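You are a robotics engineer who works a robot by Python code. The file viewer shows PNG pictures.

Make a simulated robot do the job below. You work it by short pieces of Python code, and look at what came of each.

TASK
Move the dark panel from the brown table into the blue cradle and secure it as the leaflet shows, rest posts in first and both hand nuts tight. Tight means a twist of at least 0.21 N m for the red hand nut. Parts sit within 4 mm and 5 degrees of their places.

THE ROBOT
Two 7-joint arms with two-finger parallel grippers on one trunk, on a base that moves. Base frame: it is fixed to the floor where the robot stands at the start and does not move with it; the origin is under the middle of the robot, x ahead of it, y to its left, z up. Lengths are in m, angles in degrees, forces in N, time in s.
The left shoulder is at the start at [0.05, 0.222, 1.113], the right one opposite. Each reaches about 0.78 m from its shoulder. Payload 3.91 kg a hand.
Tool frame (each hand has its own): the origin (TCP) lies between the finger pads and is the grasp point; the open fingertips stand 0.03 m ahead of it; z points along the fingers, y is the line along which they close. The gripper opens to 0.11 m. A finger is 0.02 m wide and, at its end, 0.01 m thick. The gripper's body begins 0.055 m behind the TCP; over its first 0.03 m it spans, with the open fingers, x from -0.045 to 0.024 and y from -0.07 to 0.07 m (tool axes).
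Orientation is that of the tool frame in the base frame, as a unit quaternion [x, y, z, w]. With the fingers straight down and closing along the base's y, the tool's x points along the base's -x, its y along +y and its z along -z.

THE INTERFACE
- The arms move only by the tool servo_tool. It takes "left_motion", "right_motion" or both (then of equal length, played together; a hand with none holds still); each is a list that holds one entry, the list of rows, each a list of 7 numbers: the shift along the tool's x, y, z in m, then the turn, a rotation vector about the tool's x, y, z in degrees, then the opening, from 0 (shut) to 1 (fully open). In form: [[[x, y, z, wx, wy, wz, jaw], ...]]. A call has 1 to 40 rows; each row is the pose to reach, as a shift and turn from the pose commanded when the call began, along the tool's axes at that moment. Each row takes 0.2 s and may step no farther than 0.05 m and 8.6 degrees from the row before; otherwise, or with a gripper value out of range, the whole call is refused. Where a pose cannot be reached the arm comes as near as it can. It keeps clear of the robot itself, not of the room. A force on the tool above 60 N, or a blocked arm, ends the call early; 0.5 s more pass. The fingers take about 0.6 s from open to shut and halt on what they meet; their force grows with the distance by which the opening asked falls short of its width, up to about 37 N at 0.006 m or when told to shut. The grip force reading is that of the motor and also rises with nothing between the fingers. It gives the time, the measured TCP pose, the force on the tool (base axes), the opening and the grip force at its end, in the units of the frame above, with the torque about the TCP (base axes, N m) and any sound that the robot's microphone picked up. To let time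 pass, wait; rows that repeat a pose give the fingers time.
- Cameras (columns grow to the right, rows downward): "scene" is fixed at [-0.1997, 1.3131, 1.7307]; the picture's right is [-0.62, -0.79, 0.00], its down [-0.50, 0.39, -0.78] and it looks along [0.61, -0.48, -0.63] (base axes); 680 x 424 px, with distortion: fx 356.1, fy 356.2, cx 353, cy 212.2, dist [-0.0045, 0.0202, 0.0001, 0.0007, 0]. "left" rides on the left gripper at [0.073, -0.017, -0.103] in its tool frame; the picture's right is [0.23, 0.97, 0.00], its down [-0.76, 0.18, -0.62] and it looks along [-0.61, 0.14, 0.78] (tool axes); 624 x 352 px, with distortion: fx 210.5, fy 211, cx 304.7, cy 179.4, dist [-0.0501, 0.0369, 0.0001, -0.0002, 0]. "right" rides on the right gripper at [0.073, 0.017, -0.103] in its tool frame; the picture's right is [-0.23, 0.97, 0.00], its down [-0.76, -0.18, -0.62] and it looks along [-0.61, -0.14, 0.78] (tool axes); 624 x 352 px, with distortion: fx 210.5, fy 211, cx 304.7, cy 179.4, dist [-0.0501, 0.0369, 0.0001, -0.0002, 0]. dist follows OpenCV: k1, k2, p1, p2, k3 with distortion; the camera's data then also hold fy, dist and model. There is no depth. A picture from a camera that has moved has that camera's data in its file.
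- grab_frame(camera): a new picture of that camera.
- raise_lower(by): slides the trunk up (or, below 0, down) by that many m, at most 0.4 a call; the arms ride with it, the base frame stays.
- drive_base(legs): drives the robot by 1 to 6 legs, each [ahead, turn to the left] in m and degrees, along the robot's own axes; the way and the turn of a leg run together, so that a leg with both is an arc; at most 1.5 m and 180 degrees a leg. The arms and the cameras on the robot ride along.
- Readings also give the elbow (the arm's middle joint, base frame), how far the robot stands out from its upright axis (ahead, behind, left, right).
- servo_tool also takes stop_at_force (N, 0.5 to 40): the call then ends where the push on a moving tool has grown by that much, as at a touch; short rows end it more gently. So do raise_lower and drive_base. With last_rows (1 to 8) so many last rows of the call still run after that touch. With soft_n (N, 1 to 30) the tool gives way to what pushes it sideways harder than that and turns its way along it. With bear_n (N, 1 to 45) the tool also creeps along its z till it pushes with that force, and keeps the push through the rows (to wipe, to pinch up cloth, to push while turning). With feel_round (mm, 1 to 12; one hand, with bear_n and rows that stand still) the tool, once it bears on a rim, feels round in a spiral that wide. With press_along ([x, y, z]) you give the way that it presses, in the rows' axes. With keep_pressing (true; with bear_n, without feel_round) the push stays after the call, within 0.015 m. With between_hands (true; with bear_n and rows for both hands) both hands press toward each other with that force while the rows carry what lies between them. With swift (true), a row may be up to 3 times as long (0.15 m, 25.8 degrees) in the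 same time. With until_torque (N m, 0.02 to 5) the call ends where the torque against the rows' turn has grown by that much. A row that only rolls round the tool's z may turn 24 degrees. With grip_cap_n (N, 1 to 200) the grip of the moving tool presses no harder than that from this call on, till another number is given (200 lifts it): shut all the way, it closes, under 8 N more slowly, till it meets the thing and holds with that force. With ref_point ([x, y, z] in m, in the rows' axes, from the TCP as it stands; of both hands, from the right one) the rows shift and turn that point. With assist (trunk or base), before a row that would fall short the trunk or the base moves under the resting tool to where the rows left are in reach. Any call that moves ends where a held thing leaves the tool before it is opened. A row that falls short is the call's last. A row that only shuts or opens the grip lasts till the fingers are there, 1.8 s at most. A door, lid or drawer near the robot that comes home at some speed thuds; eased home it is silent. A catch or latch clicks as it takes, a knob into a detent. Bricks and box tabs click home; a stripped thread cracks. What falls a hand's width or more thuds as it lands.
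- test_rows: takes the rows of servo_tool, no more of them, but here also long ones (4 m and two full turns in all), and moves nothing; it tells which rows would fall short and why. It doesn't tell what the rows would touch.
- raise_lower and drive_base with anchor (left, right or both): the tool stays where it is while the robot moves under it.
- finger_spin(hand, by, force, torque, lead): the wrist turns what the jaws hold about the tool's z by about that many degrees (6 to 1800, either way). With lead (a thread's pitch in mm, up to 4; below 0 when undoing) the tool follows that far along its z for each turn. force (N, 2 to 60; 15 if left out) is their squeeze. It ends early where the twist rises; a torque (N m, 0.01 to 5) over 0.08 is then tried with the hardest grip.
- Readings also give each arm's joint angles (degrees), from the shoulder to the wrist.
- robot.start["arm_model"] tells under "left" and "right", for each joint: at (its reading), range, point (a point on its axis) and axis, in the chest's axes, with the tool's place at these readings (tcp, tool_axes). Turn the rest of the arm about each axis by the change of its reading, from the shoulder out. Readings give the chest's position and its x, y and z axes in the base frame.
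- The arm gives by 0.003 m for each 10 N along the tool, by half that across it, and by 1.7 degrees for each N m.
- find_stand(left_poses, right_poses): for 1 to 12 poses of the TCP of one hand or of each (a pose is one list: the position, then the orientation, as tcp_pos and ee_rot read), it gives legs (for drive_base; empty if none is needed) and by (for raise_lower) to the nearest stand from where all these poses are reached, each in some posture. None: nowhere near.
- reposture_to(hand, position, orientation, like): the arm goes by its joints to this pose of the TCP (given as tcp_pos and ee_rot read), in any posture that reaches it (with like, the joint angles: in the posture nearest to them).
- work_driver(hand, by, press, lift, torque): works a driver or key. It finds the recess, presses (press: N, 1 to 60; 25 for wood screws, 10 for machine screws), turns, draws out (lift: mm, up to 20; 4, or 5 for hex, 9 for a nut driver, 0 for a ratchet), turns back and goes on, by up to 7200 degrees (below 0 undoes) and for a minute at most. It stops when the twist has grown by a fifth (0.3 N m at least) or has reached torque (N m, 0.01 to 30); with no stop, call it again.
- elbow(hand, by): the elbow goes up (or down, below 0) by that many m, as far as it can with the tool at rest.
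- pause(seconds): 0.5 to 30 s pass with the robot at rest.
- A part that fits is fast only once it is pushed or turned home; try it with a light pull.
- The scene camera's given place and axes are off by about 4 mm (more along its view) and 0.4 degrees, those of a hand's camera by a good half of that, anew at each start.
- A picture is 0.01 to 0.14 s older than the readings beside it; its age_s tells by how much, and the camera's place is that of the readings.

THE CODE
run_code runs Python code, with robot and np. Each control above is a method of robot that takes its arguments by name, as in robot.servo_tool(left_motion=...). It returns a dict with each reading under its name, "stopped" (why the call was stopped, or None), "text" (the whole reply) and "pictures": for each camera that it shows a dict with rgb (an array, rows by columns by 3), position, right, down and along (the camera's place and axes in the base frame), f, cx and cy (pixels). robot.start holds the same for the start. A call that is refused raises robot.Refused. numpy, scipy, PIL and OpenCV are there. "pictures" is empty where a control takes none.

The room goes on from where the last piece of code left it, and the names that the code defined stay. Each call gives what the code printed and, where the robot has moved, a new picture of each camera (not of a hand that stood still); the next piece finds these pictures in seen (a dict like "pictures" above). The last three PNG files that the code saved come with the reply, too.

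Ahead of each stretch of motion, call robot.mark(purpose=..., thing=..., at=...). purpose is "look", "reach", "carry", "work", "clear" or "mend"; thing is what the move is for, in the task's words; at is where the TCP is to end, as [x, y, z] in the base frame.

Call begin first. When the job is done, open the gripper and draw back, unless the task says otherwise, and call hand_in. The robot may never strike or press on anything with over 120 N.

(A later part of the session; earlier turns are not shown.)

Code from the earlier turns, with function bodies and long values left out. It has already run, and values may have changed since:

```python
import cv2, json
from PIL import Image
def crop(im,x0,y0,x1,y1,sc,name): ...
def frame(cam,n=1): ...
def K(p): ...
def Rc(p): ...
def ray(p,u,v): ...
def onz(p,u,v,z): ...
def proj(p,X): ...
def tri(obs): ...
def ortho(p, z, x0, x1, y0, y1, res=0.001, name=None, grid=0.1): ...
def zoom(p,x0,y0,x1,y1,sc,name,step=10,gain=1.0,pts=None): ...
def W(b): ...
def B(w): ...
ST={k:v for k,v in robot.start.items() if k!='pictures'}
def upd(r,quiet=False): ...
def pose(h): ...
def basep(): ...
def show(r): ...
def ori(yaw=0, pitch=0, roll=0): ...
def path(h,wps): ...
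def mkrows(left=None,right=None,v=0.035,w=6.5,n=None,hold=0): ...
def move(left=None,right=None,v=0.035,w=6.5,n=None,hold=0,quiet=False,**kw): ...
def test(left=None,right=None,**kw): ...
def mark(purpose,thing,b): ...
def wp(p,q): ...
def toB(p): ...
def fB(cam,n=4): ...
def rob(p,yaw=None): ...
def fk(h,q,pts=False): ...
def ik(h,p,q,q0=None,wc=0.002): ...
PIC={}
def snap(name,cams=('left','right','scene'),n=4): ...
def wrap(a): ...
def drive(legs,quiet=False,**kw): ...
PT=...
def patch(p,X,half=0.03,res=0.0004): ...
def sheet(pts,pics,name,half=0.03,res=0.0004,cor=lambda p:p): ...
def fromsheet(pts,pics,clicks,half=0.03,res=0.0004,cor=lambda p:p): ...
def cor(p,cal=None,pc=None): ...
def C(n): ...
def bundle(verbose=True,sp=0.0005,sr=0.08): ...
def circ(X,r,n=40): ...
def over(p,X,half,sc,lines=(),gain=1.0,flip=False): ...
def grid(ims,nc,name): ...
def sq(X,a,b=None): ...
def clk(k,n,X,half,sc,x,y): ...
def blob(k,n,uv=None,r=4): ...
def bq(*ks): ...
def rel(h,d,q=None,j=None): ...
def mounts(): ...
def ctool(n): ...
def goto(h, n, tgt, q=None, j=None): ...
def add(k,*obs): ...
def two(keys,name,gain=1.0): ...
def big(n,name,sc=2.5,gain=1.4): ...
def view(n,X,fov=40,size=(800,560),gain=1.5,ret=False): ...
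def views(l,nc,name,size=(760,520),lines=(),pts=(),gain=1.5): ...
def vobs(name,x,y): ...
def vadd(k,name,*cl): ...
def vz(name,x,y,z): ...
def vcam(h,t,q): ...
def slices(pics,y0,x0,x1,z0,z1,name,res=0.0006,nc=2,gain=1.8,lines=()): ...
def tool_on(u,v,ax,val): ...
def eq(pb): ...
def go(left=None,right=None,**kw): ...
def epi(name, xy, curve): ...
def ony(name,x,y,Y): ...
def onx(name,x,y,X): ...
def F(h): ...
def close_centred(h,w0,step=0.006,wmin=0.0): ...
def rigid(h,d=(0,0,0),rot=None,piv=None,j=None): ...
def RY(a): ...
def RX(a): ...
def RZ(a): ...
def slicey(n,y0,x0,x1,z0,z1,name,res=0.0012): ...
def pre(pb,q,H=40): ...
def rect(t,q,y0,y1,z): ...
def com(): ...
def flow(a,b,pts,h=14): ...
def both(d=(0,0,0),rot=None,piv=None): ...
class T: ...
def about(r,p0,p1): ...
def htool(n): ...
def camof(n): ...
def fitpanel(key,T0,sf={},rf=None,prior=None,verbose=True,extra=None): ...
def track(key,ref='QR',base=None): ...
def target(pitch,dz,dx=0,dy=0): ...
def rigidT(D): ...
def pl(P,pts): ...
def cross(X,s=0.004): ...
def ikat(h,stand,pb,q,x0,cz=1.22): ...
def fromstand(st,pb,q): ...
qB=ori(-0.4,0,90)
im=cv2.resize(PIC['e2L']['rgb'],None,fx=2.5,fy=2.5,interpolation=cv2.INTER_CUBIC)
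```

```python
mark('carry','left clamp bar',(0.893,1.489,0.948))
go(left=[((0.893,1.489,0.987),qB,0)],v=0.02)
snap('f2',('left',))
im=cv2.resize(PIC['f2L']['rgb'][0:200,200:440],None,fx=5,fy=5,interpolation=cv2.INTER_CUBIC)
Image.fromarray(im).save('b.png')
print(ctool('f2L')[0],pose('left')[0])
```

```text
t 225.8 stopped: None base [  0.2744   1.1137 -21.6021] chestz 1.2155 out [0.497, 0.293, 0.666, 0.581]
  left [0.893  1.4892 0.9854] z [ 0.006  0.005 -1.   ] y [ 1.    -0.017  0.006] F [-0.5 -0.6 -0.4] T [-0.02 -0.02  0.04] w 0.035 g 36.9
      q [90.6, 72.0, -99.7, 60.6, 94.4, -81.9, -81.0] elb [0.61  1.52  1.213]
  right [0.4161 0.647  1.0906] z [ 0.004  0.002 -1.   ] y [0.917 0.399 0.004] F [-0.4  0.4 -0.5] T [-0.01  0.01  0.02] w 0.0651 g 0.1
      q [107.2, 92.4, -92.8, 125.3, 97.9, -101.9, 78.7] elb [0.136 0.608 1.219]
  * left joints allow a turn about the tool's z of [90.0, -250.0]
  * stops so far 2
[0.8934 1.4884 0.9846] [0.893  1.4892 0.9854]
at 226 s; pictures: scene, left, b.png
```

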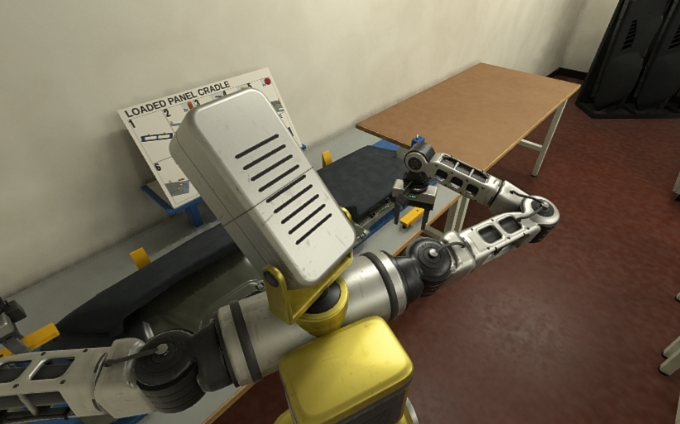

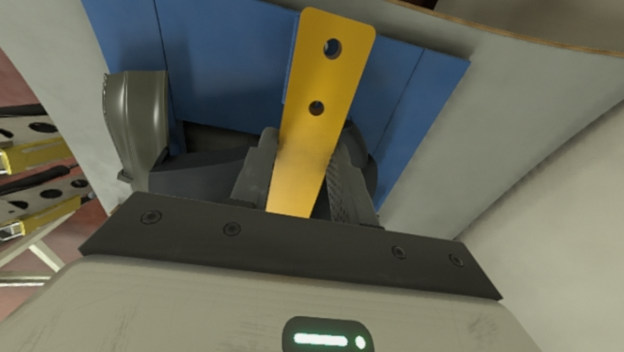

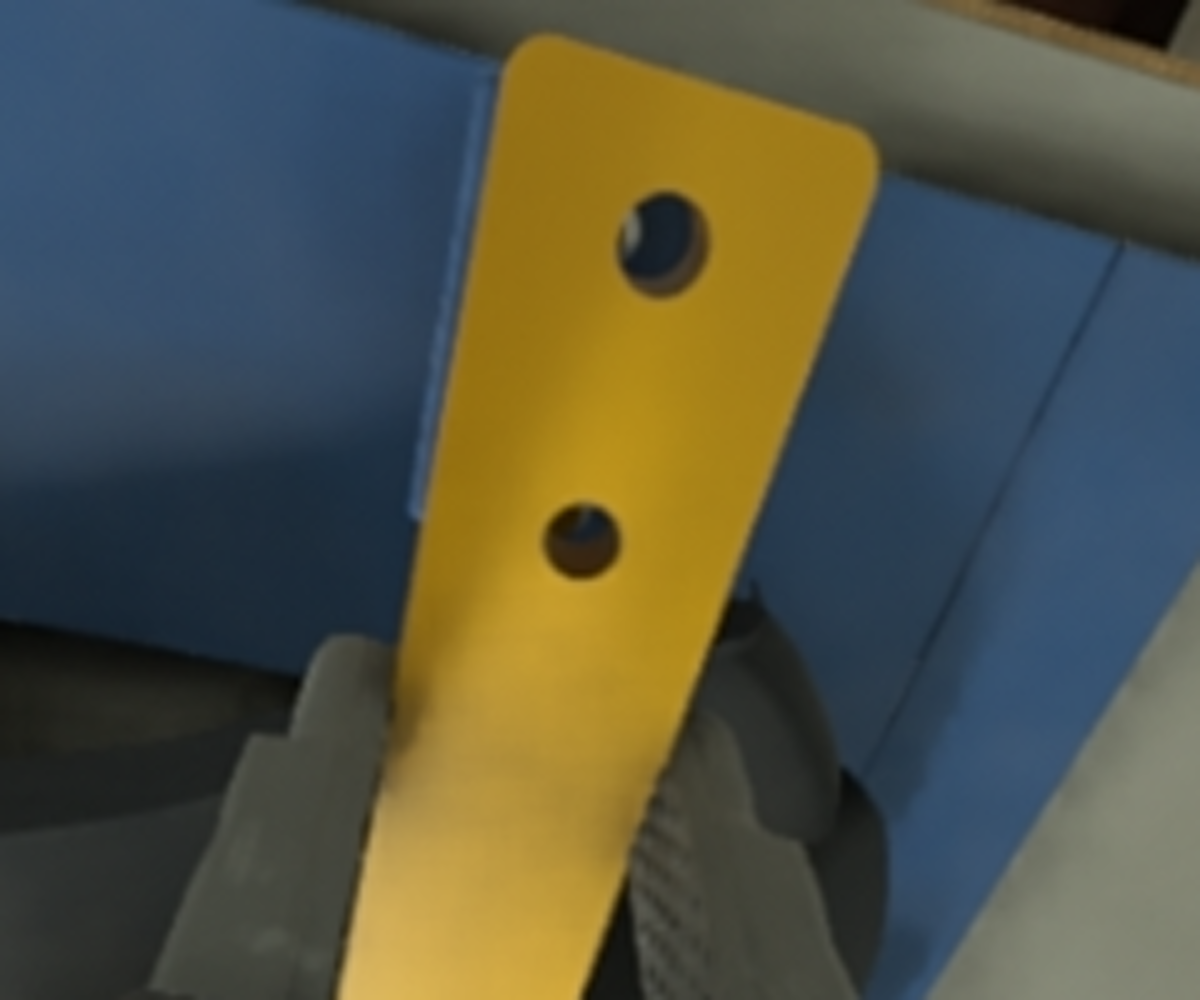

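```python
p=C('f2L'); t,q=ctool('f2L')
zt=t[2]-0.016
h1=onz(p,200+582/5-0.4,540/5-0.4,zt); h2=onz(p,200+663/5-0.4,244/5-0.4,zt)
print('holes',h1,h2,np.linalg.norm(h1-h2), 'cam',p['position'])
print('tower front edge',onz(p,200+408/5-.4,516/5-.4,0.920),onz(p,200+472/5-.4,80/5-.4,0.920))
e=C('e2L')
print('e2 stud',vz('a.png',438,226,0.951),'dowel',vz('a.png',265,265,0.932),'corner',vz('a.png',515,172,0.920))
sL=np.array([0.893,1.522,0.951]); dL=np.array([0.893,1.552,0.932])
tow=[(0.874,1.505,0.92),(0.911,1.505,0.92),(0.911,1.575,0.92),(0.874,1.575,0.92),(0.874,1.505,0.92)]
L=[circ(sL,0.004),circ(sL-[0,0,0.031],0.004),circ(dL,0.004),circ(dL-[0,0,0.012],0.004),np.array(tow)]
a=over(p,(0.893,1.537,0.95),60,7,L,gain=1.8); b=over(p,(0.893,1.537,0.95),60,7,[],gain=1.8)
c=over(e,(0.893,1.53,0.93),60,7,L,gain=1.5); d=over(e,(0.893,1.53,0.93),60,7,[],gain=1.5)
grid([a,b,c,d],2,'b.png')
```

```text
holes [0.8936 1.5223 0.9686] [0.8941 1.552  0.9686] 0.029664605862606837 cam [0.8774 1.5611 1.0859]
tower front edge [0.8727 1.5041 0.92  ] [0.8724 1.56   0.92  ]
e2 stud [0.8921 1.5212 0.951 ] dowel [0.8916 1.5495 0.932 ] corner [0.9113 1.5044 0.92  ]
at 226 s; pictures: b.png
```

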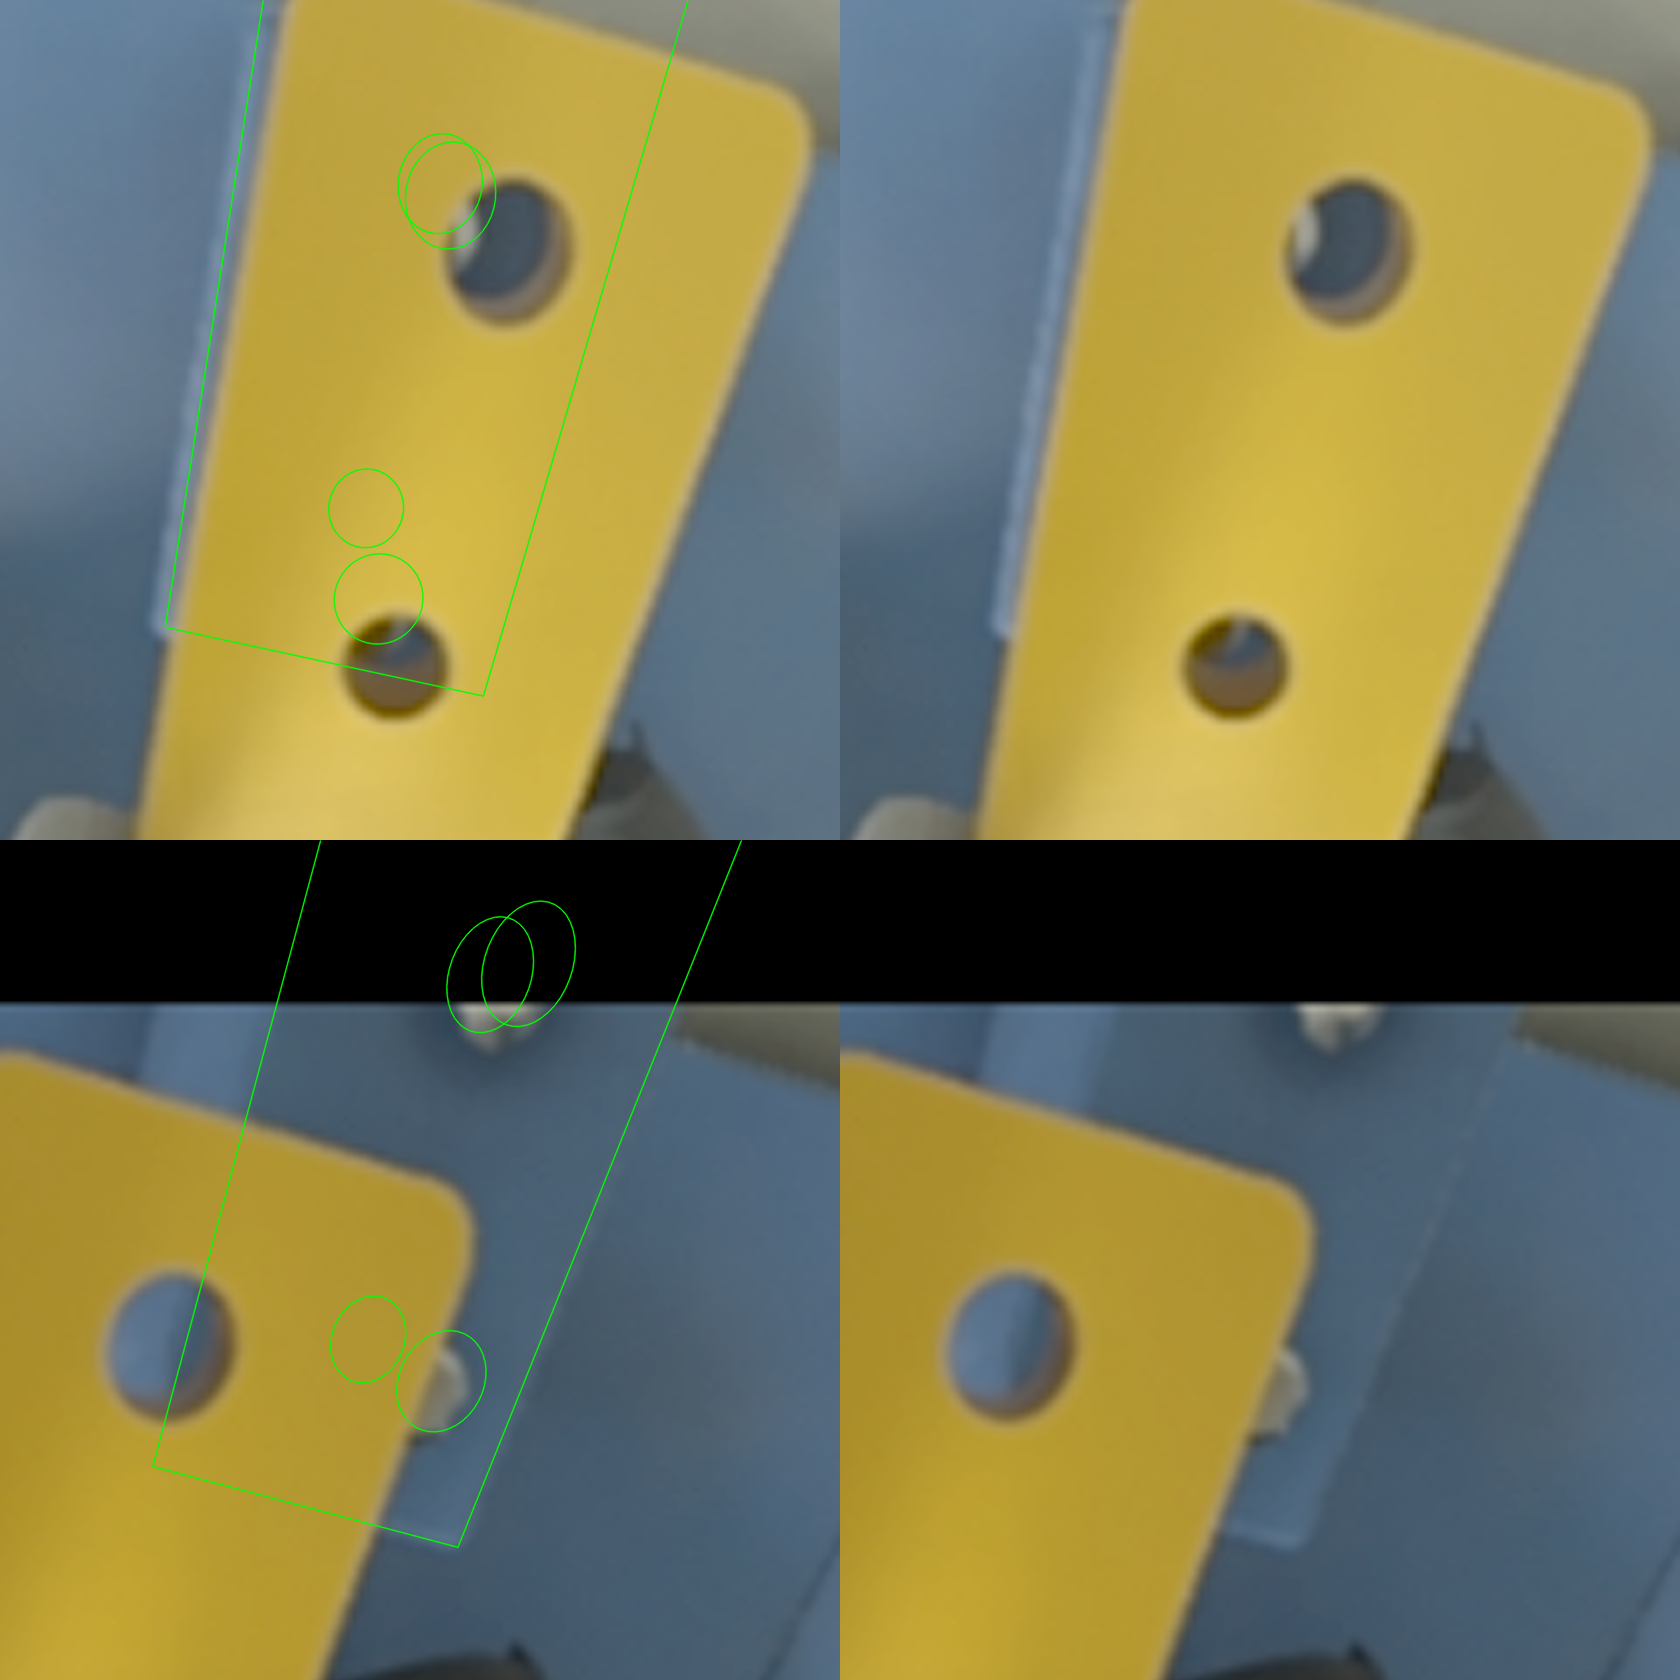

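```python
p0,q0=pose('left')
qB=ori(0.2,0,90)
move(left=[(p0+[-0.0015,-0.0013,-0.003],qB,0),(p0+[-0.0015,-0.0013,-0.019],qB,0)],v=0.004,stop_at_force=5)
snap('g2',('left',))
p=C('g2L'); t,q=ctool('g2L'); print(t)
grid([over(p,(0.893,1.537,0.95),60,7,[],gain=1.8)],1,'b.png')
```

```text
t 227.3 stopped: None base [  0.2745   1.1135 -21.6088] chestz 1.2155 out [0.497, 0.293, 0.663, 0.582]
  left [0.8914 1.488  0.9673] z [-0.    -0.003 -1.   ] y [ 1.     0.009 -0.   ] F [ 2.2 -2.7  0. ] T [-0.02 -0.03 -0.1 ] w 0.035 g 37.3
      q [88.0, 71.6, -99.7, 60.2, 95.5, -79.5, -79.8] elb [0.612 1.517 1.208]
  right [0.4161 0.6468 1.0904] z [ 0.004  0.002 -1.   ] y [0.917 0.399 0.004] F [-0.  -1.2  0.4] T [0.   0.   0.03] w 0.0651 g 0.1
      q [107.2, 92.4, -92.8, 125.3, 97.9, -101.9, 78.7] elb [0.136 0.608 1.219]
  * left joints allow a turn about the tool's z of [90.0, -250.0]
  * stops so far 2
[0.8912 1.4867 0.9681]
at 227 s; pictures: scene, left, b.png
```

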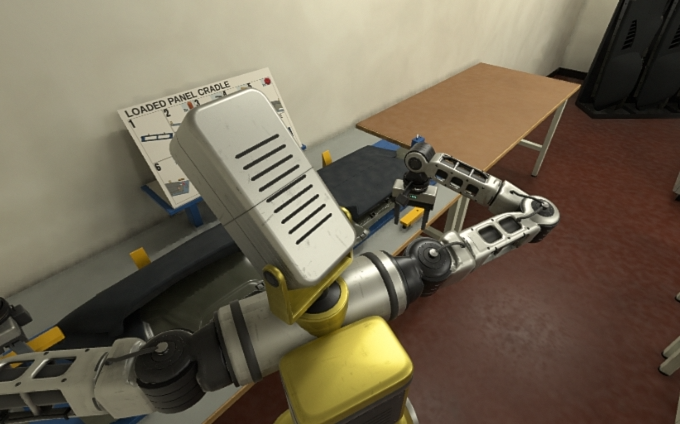

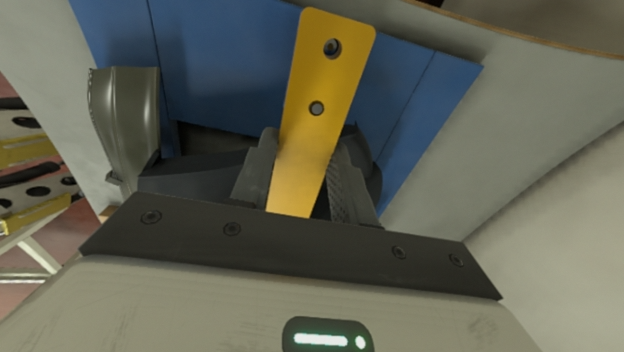

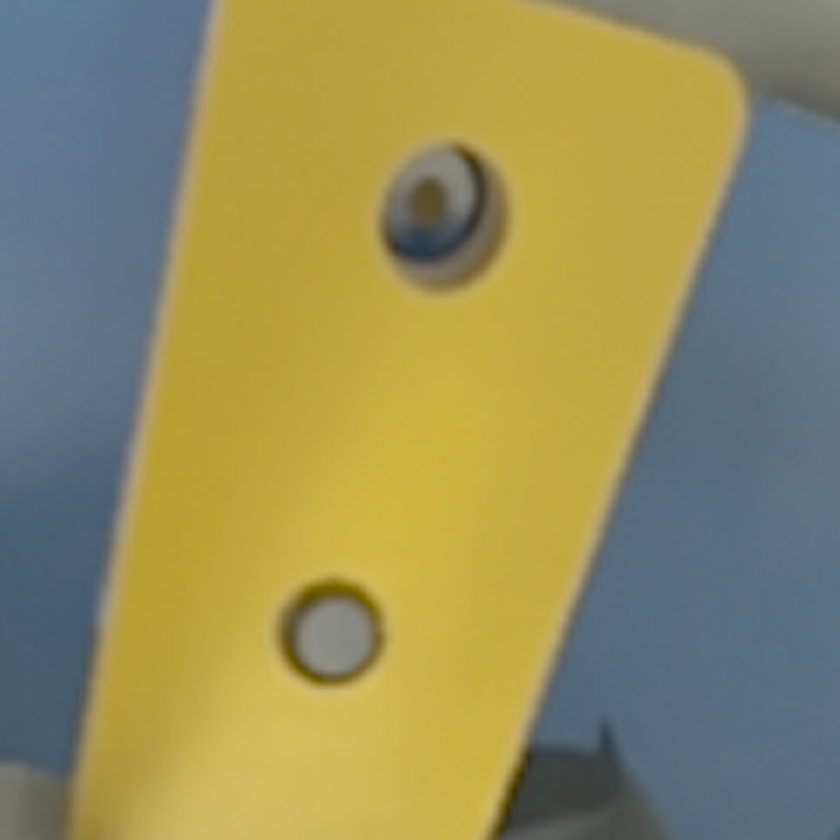

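```python
p0,q0=pose('left')
move(left=[(p0+[0.0004,-0.0004,-0.004],None,0),(p0+[0.0004,-0.0004,-0.023],None,0)],v=0.004,stop_at_force=5)
snap('h2',('left',))
p=C('h2L'); t,q=ctool('h2L'); print(t)
grid([over(p,(0.893,1.537,0.93),70,7,[],gain=1.8)],1,'b.png')
```

```text
t 229.2 stopped: stopped in row 7 (left hand): the force on the tool changed by as much as was asked; the commanded pose now lies on the row's line, as far along as the tool got base [  0.2743   1.1135 -21.6021] chestz 1.2154 out [0.498, 0.293, 0.664, 0.582]
  left [0.8936 1.4871 0.951 ] z [-0.002 -0.001 -1.   ] y [ 1.     0.009 -0.002] F [ 0.6 -0.3  0.8] T [ 0.03 -0.02  0.02] w 0.035 g 36.9
      q [85.2, 70.5, -99.6, 58.7, 96.2, -77.2, -80.3] elb [0.615 1.51  1.202]
  right [0.4159 0.6469 1.0904] z [ 0.004  0.002 -1.   ] y [0.917 0.399 0.004] F [-0.3  0.7 -0.1] T [ 0.01 -0.01 -0.03] w 0.0651 g 0.1
      q [107.2, 92.4, -92.8, 125.3, 97.9, -101.9, 78.7] elb [0.136 0.608 1.219]
  * left joints allow a turn about the tool's z of [90.0, -250.0]
  * stops so far 2
  * stopped in row 7 (left hand) the force on the tool changed by as much as was asked; the commanded pose now lies on the row's line, as far along as the tool got
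[0.8942 1.4875 0.951 ]
at 229 s; pictures: scene, left, b.png
```

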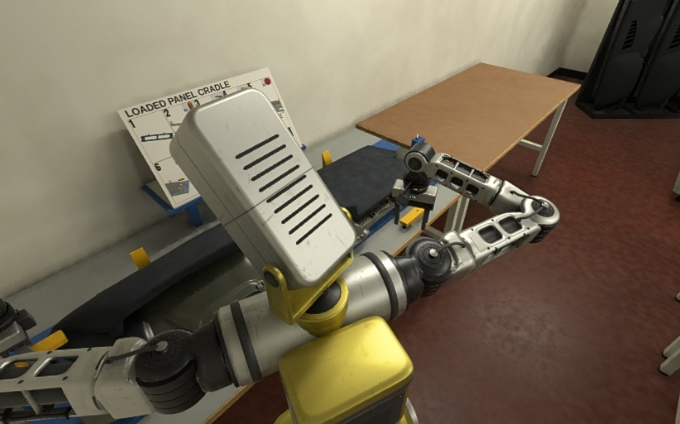

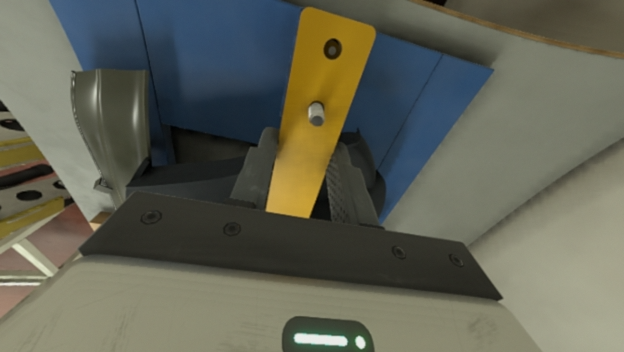

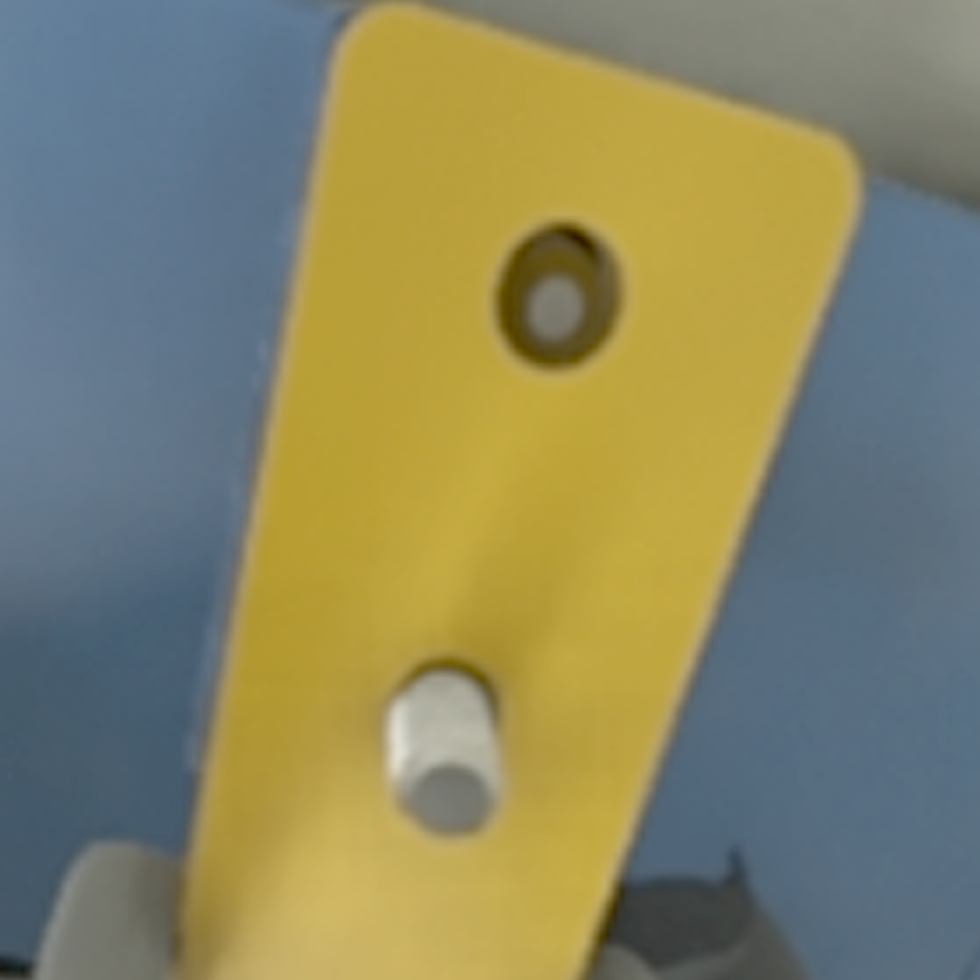

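```python
p0,q0=pose('left')
move(left=[(p0+[0,0,-0.0065],None,0)],n=4,stop_at_force=8)
snap('i2',('left',))
p=C('i2L'); t,q=ctool('i2L'); print(t)
grid([over(p,(0.893,1.537,0.93),70,7,[],gain=1.8)],1,'b.png')
```

```text
t 230.5 stopped: stopped in row 4 (left hand): the force on the tool changed by as much as was asked; the commanded pose now lies on the row's line, as far along as the tool got base [  0.2738   1.1124 -21.6077] chestz 1.2146 out [0.499, 0.293, 0.664, 0.582]
  left [0.8939 1.487  0.951 ] z [-0.002 -0.001 -1.   ] y [ 1.     0.009 -0.002] F [-1.  -2.5  1.4] T [0.07 0.02 0.09] w 0.035 g 37.2
      q [85.0, 70.4, -99.3, 58.3, 96.2, -77.3, -80.4] elb [0.613 1.513 1.203]
  right [0.4157 0.6466 1.0903] z [ 0.005  0.003 -1.   ] y [0.917 0.399 0.006] F [ 0.2 -0.3  0.1] T [-0.01  0.02  0.02] w 0.0651 g 0.0
      q [107.2, 92.4, -92.8, 125.3, 97.9, -101.9, 78.7] elb [0.136 0.608 1.219]
  * left joints allow a turn about the tool's z of [90.0, -250.0]
  * stops so far 2
  * stopped in row 4 (left hand) the force on the tool changed by as much as was asked; the commanded pose now lies on the row's line, as far along as the tool got
[0.8945 1.4876 0.951 ]
at 230 s; pictures: scene, b.png
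```

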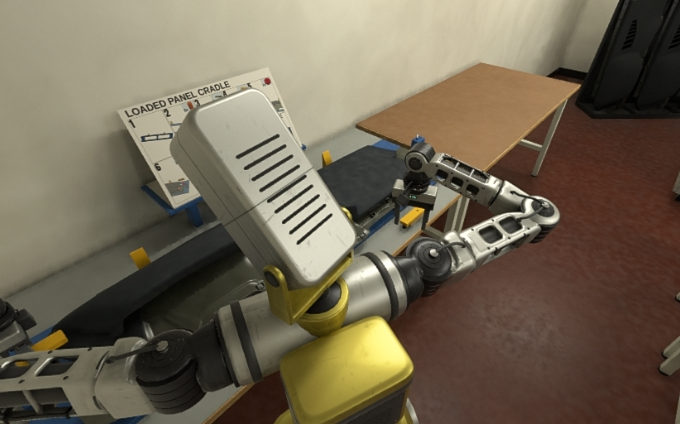

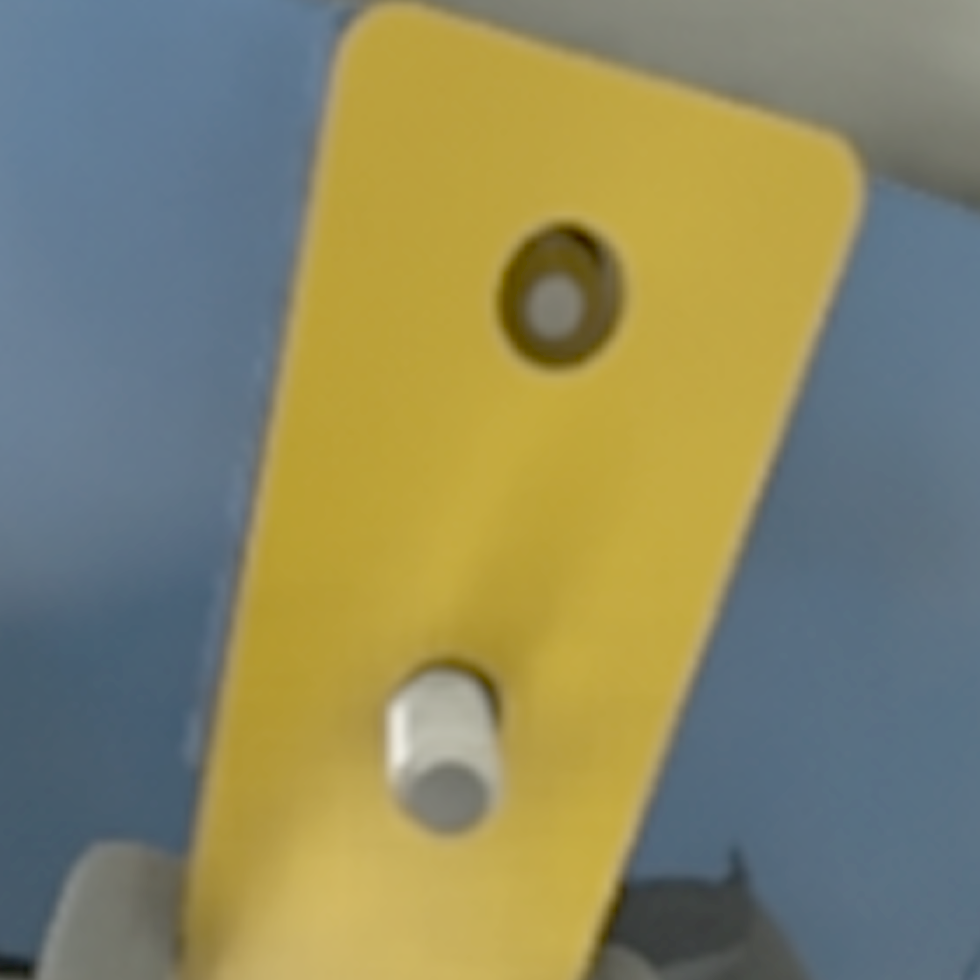

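```python
p0,q0=pose('left'); barL_tcp=p0.copy()
mark('clear','left clamp bar',p0+[0,0,0.045])
move(left=[(p0,None,0.52)],n=2,quiet=True)
move(left=[(p0+[0,0,0.02],None,0.52),(p0+[-0.004,0.004,0.048],None,0.52)],v=0.02)
snap('j2',('left',))
# pictures that see nut 1 from near
c=[]
for k in PIC:
    p=C(k); uv=proj(p,PT['n1'])[0]; h,w=p['rgb'].shape[:2]
    if 5<uv[0]<w-5 and 5<uv[1]<(h-5 if k[-1]=='S' else 200): c.append((round(float(np.linalg.norm(p['position']-PT['n1'])),3),k,uv.round()))
c.sort(key=lambda a:a[0]); print(c[:12])
views([(k,PT['n1']+[0,-0.025,-0.008],2*np.degrees(np.arctan(0.06/d))) for d,k,_ in c[:6]],3,'b.png',size=(520,400))
```

```text
t 232.7 stopped: None base [  0.274    1.1129 -21.6021] chestz 1.2147 out [0.49, 0.293, 0.666, 0.582]
  left [0.8863 1.4915 0.9962] z [-0.002 -0.001 -1.   ] y [ 1.     0.009 -0.002] F [ 0.5  0.5 -1. ] T [ 0.01 -0.02  0.03] w 0.0571 g 0.1
      q [90.4, 73.7, -96.5, 62.4, 93.1, -84.7, -79.3] elb [0.599 1.526 1.211]
  right [0.4158 0.647  1.0906] z [ 0.004  0.002 -1.   ] y [0.917 0.399 0.004] F [0.6 1.2 0.6] T [ 0.01 -0.04  0.01] w 0.0651 g 0.0
      q [107.2, 92.4, -92.8, 125.2, 97.9, -101.9, 78.7] elb [0.136 0.608 1.219]
  * left joints allow a turn about the tool's z of [90.0, -250.0]
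  * stops so far 2
[(0.245, 'fL', array([511., 189.])), (0.259, 'eL', array([485., 174.])), (0.324, 'dL', array([402., 102.])), (0.33, 'cR', array([180.,  85.])), (0.391, 'RR', array([241., 126.])), (1.174, 'aS', array([323., 293.])), (1.174, 'bS', array([323., 293.])), (1.174, 'cS', array([323., 293.])), (1.174, 'dS', array([323., 293.])), (1.174, '0S', array([323., 293.])), (1.174, 'kS', array([323., 293.])), (1.174, 'nS', array([323., 293.]))]
at 233 s; pictures: scene, left, b.png
```

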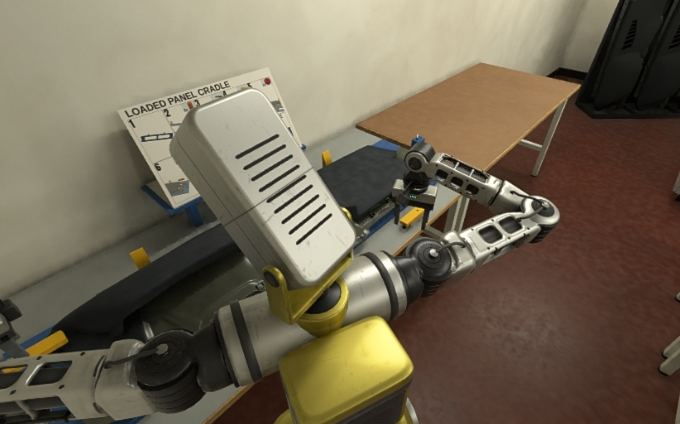

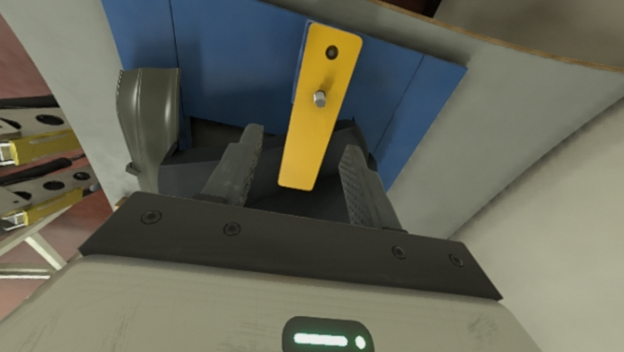

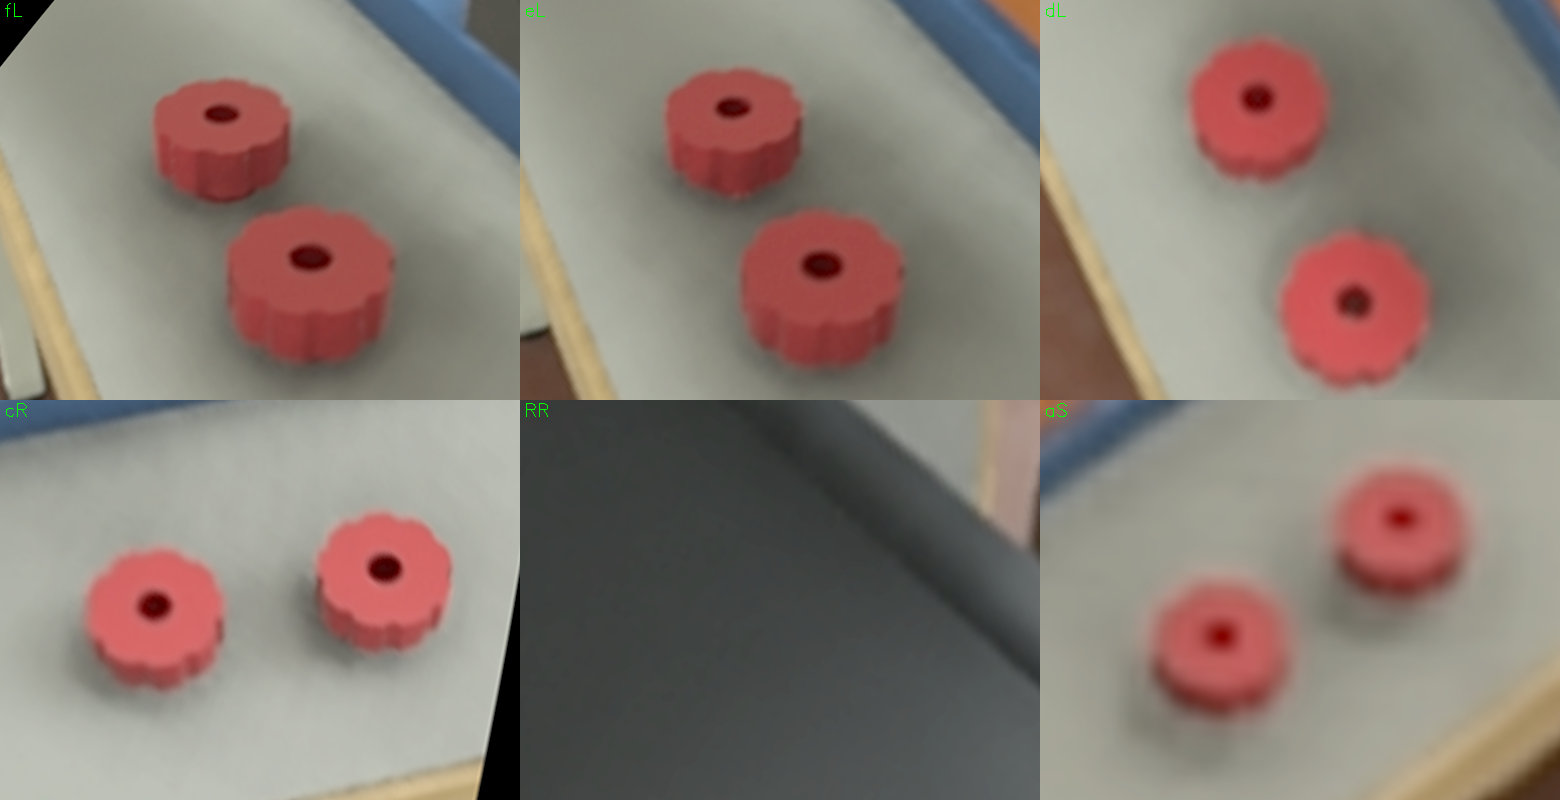

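```python
sL=np.array([0.8925,1.521,0.951])
views([(k,sL,f) for k,f in(('g2L',16),('h2L',18),('i2L',18),('j2L',14))],2,'b.png',size=(600,500),lines=[circ(sL,0.003)])
```

```text
at 233 s; pictures: b.png
```

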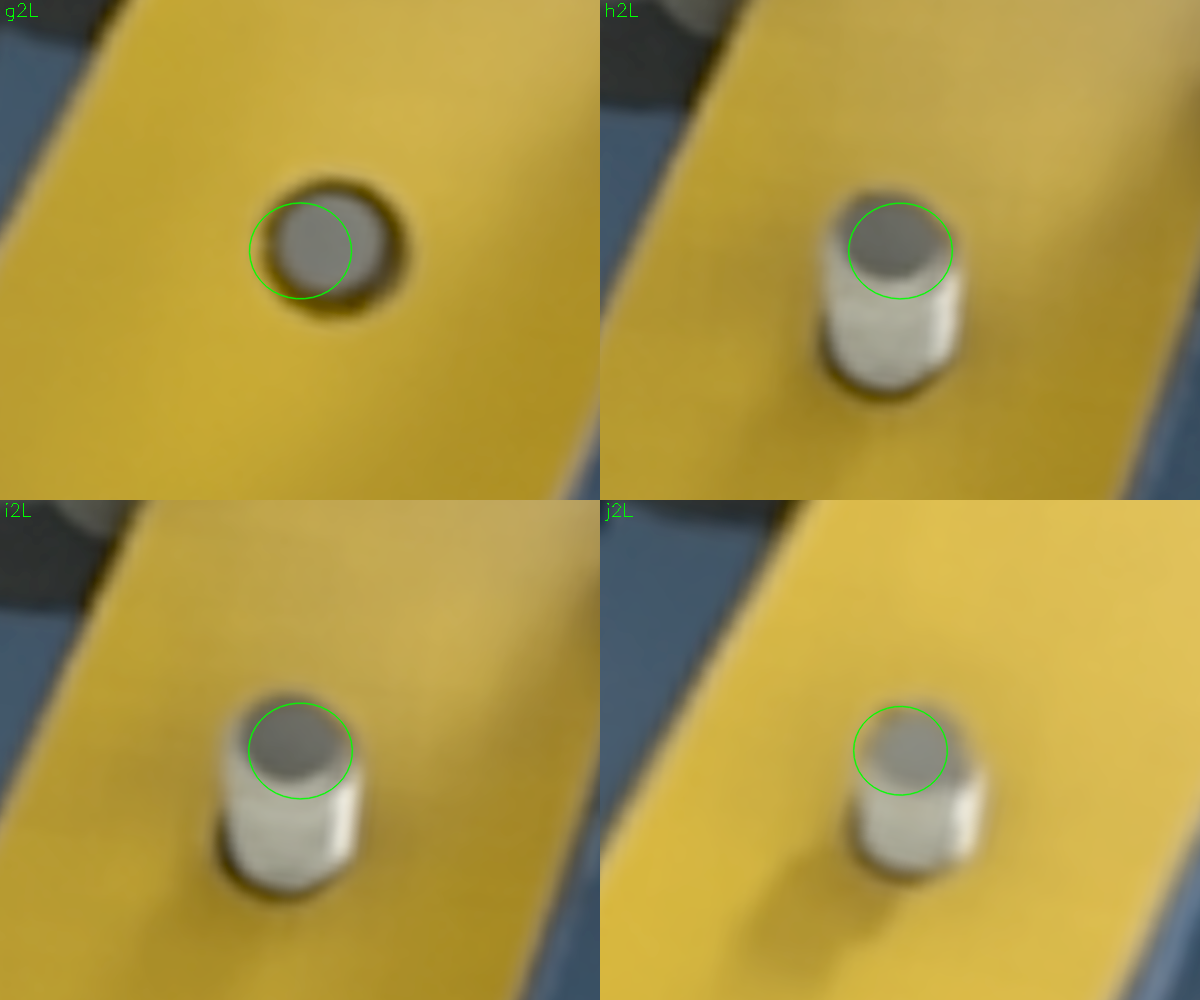

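```python
sL=np.array([0.8922,1.5207,0.951])
qN=ori(0,0,90)
mark('reach','red hand nut',(0.581,0.8426,0.816))
go(left=[((0.80,1.455,1.003),qN,0.52),((0.70,1.37,0.995),qN,0.52),((0.622,1.18,0.965),qN,0.52),((0.585,0.98,0.92),qN,0.52),((0.580,0.843,0.868),qN,0.52)],v=0.04)
snap('k2',('left','right','scene'))
Image.fromarray(cv2.resize(PIC['k2L']['rgb'],None,fx=2.5,fy=2.5,interpolation=cv2.INTER_CUBIC)).save('b.png')
Image.fromarray(cv2.resize(PIC['k2R']['rgb'],None,fx=2,fy=2,interpolation=cv2.INTER_CUBIC)).save('c.png')
```

```text
t 237.9 stopped: None base [  0.2743   1.1136 -21.6021] chestz 1.2153 out [0.446, 0.293, 0.293, 0.582]
  left [0.5808 0.8422 0.8705] z [-0.003 -0.003 -1.   ] y [ 1.    -0.001 -0.003] F [0.7 0.5 0.6] T [-0.03 -0.    0.  ] w 0.0571 g 0.0
      q [73.0, -13.2, -100.4, 64.9, 77.5, -77.3, 12.6] elb [0.622 1.119 1.128]
  right [0.4161 0.647  1.0907] z [ 0.004  0.002 -1.   ] y [0.917 0.399 0.004] F [0.3 0.1 0.5] T [ 0.01 -0.    0.  ] w 0.0651 g 0.1
      q [109.5, 92.4, -95.0, 125.2, 97.9, -102.1, 78.8] elb [0.135 0.608 1.217]
  * left joints allow a turn about the tool's z of [180.0, -160.0]
  * stops so far 2
at 238 s; pictures: scene, left, b.png, c.png
```

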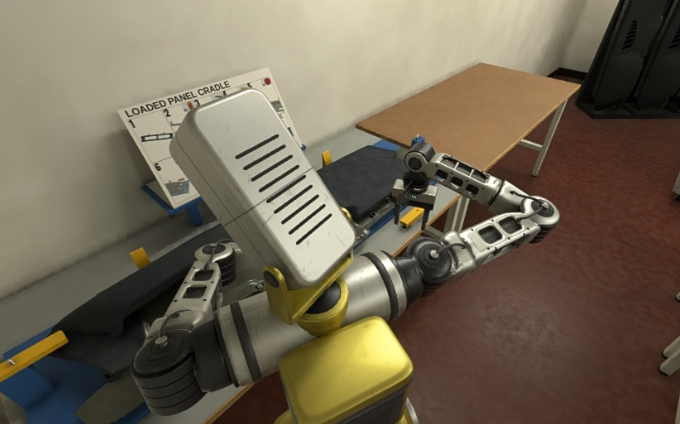

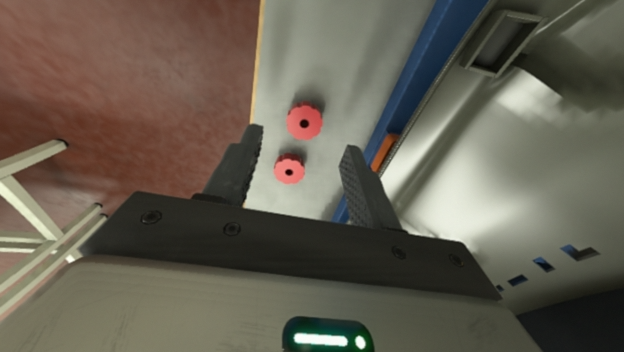

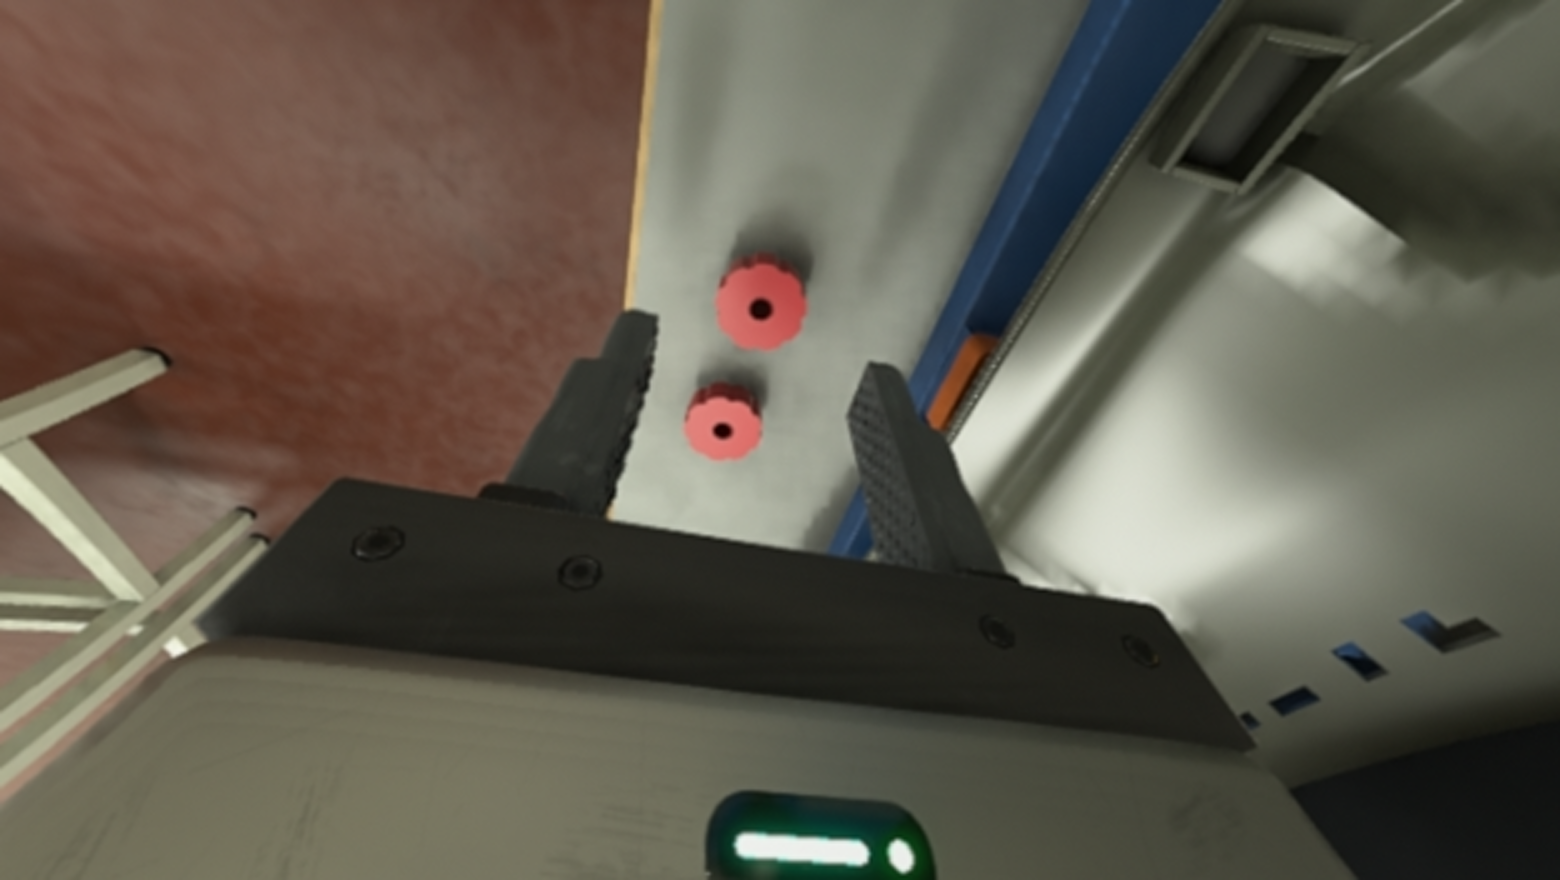

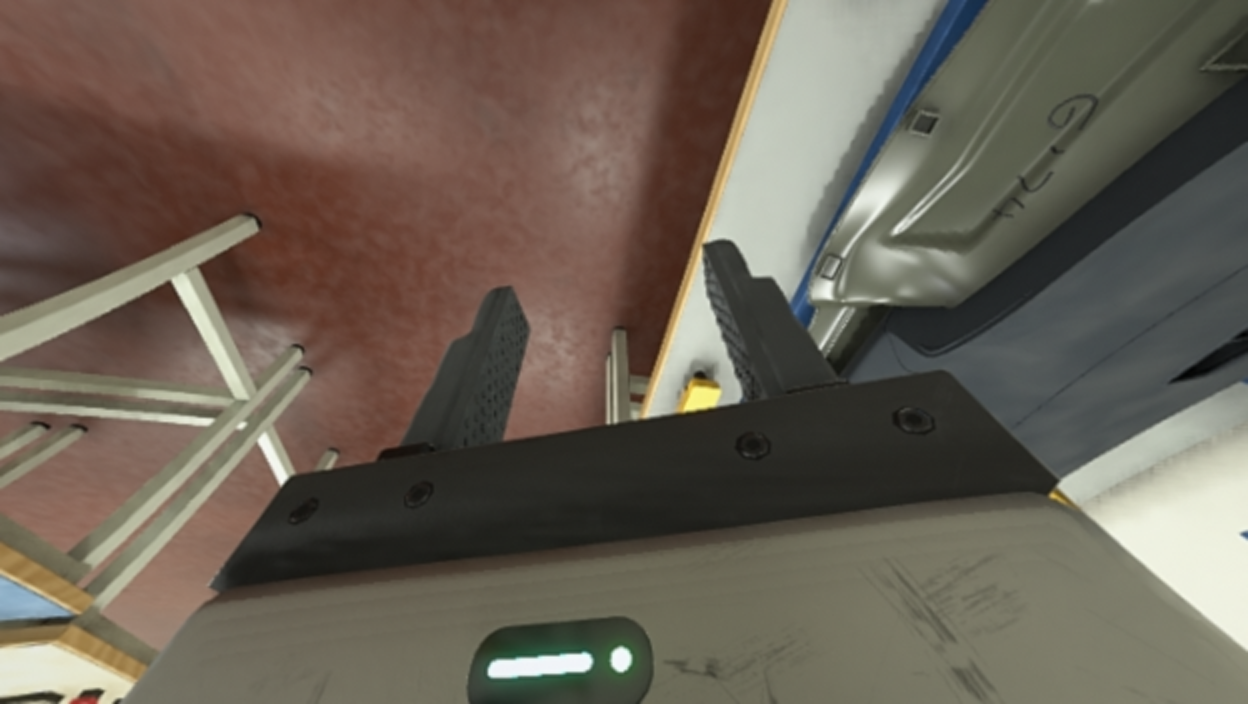

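```python
p=C('k2L'); t,q=ctool('k2L')
def redmask(im):
    im=im.astype(float); return np.clip((im[...,0]-(im[...,1]+im[...,2])/2)/(im[...,0]+10)/0.35,0,1)
def holec(im,u,v,r=8):
    x0,y0=int(u-r),int(v-r); c=im[y0:y0+2*r+1,x0:x0+2*r+1,0].astype(float)
    Y,X=np.mgrid[y0:y0+2*r+1,x0:x0+2*r+1]; m=((X-u)**2+(Y-v)**2)<=r*r
    bg=np.percentile(c[m],80); lo=c[m].min(); w=np.clip((bg*0.85-c)/(bg*0.85-lo)*1.5,0,1)*m
    return (X*w).sum()/w.sum(),(Y*w).sum()/w.sum()
u1=holec(p['rgb'],304,123.5); u2=holec(p['rgb'],289,172,6)
print(u1,u2)
n1=onz(p,*u1,0.7995); n2=onz(p,*u2,0.7995); print(n1,n2,'tool',t,pose('left')[0])
for z in(0.84,0.85,0.86):
    print([onz(p,u/2.5,v/2.5,z).round(3) for u,v in((945,430),(1000,340),(1100,185),(1200,30))])
# finger tips / gripper body corner in tool frame
print('body corners',[q.inv().apply(onz(p,u/2.5,v/2.5,t[2]+0.055)-t).round(4) for u,v in((340,480),(1158,605))])
print('tips',[q.inv().apply(onz(p,u/2.5,v/2.5,t[2]-0.03)-t).round(4) for u,v in((657,315),(868,365))])
ortho(p,0.7995,0.55,0.61,0.765,0.875,0.0001,'b.png',0.01);
```

```text
(np.float64(303.91834002677376), np.float64(123.18925702811244)) (np.float64(288.591738284586), np.float64(171.9011151982737))
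[0.5822 0.8426 0.7995] [0.579  0.7881 0.7995] tool [0.5817 0.8428 0.8706] [0.5808 0.8422 0.8705]
[array([0.644, 0.834, 0.84 ]), array([0.645, 0.866, 0.84 ]), array([0.648, 0.908, 0.84 ]), array([0.649, 0.936, 0.84 ])]
[array([0.638, 0.84 , 0.85 ]), array([0.639, 0.87 , 0.85 ]), array([0.642, 0.908, 0.85 ]), array([0.643, 0.934, 0.85 ])]
[array([0.632, 0.847, 0.86 ]), array([0.633, 0.874, 0.86 ]), array([0.635, 0.909, 0.86 ]), array([0.636, 0.933, 0.86 ])]
body corners [array([ 0.021 , -0.0559, -0.055 ]), array([ 0.0218,  0.0569, -0.0551])]
tips [array([ 0.0092, -0.0297,  0.03  ]), array([0.0079, 0.0302, 0.03  ])]
at 238 s; pictures: b.png
```

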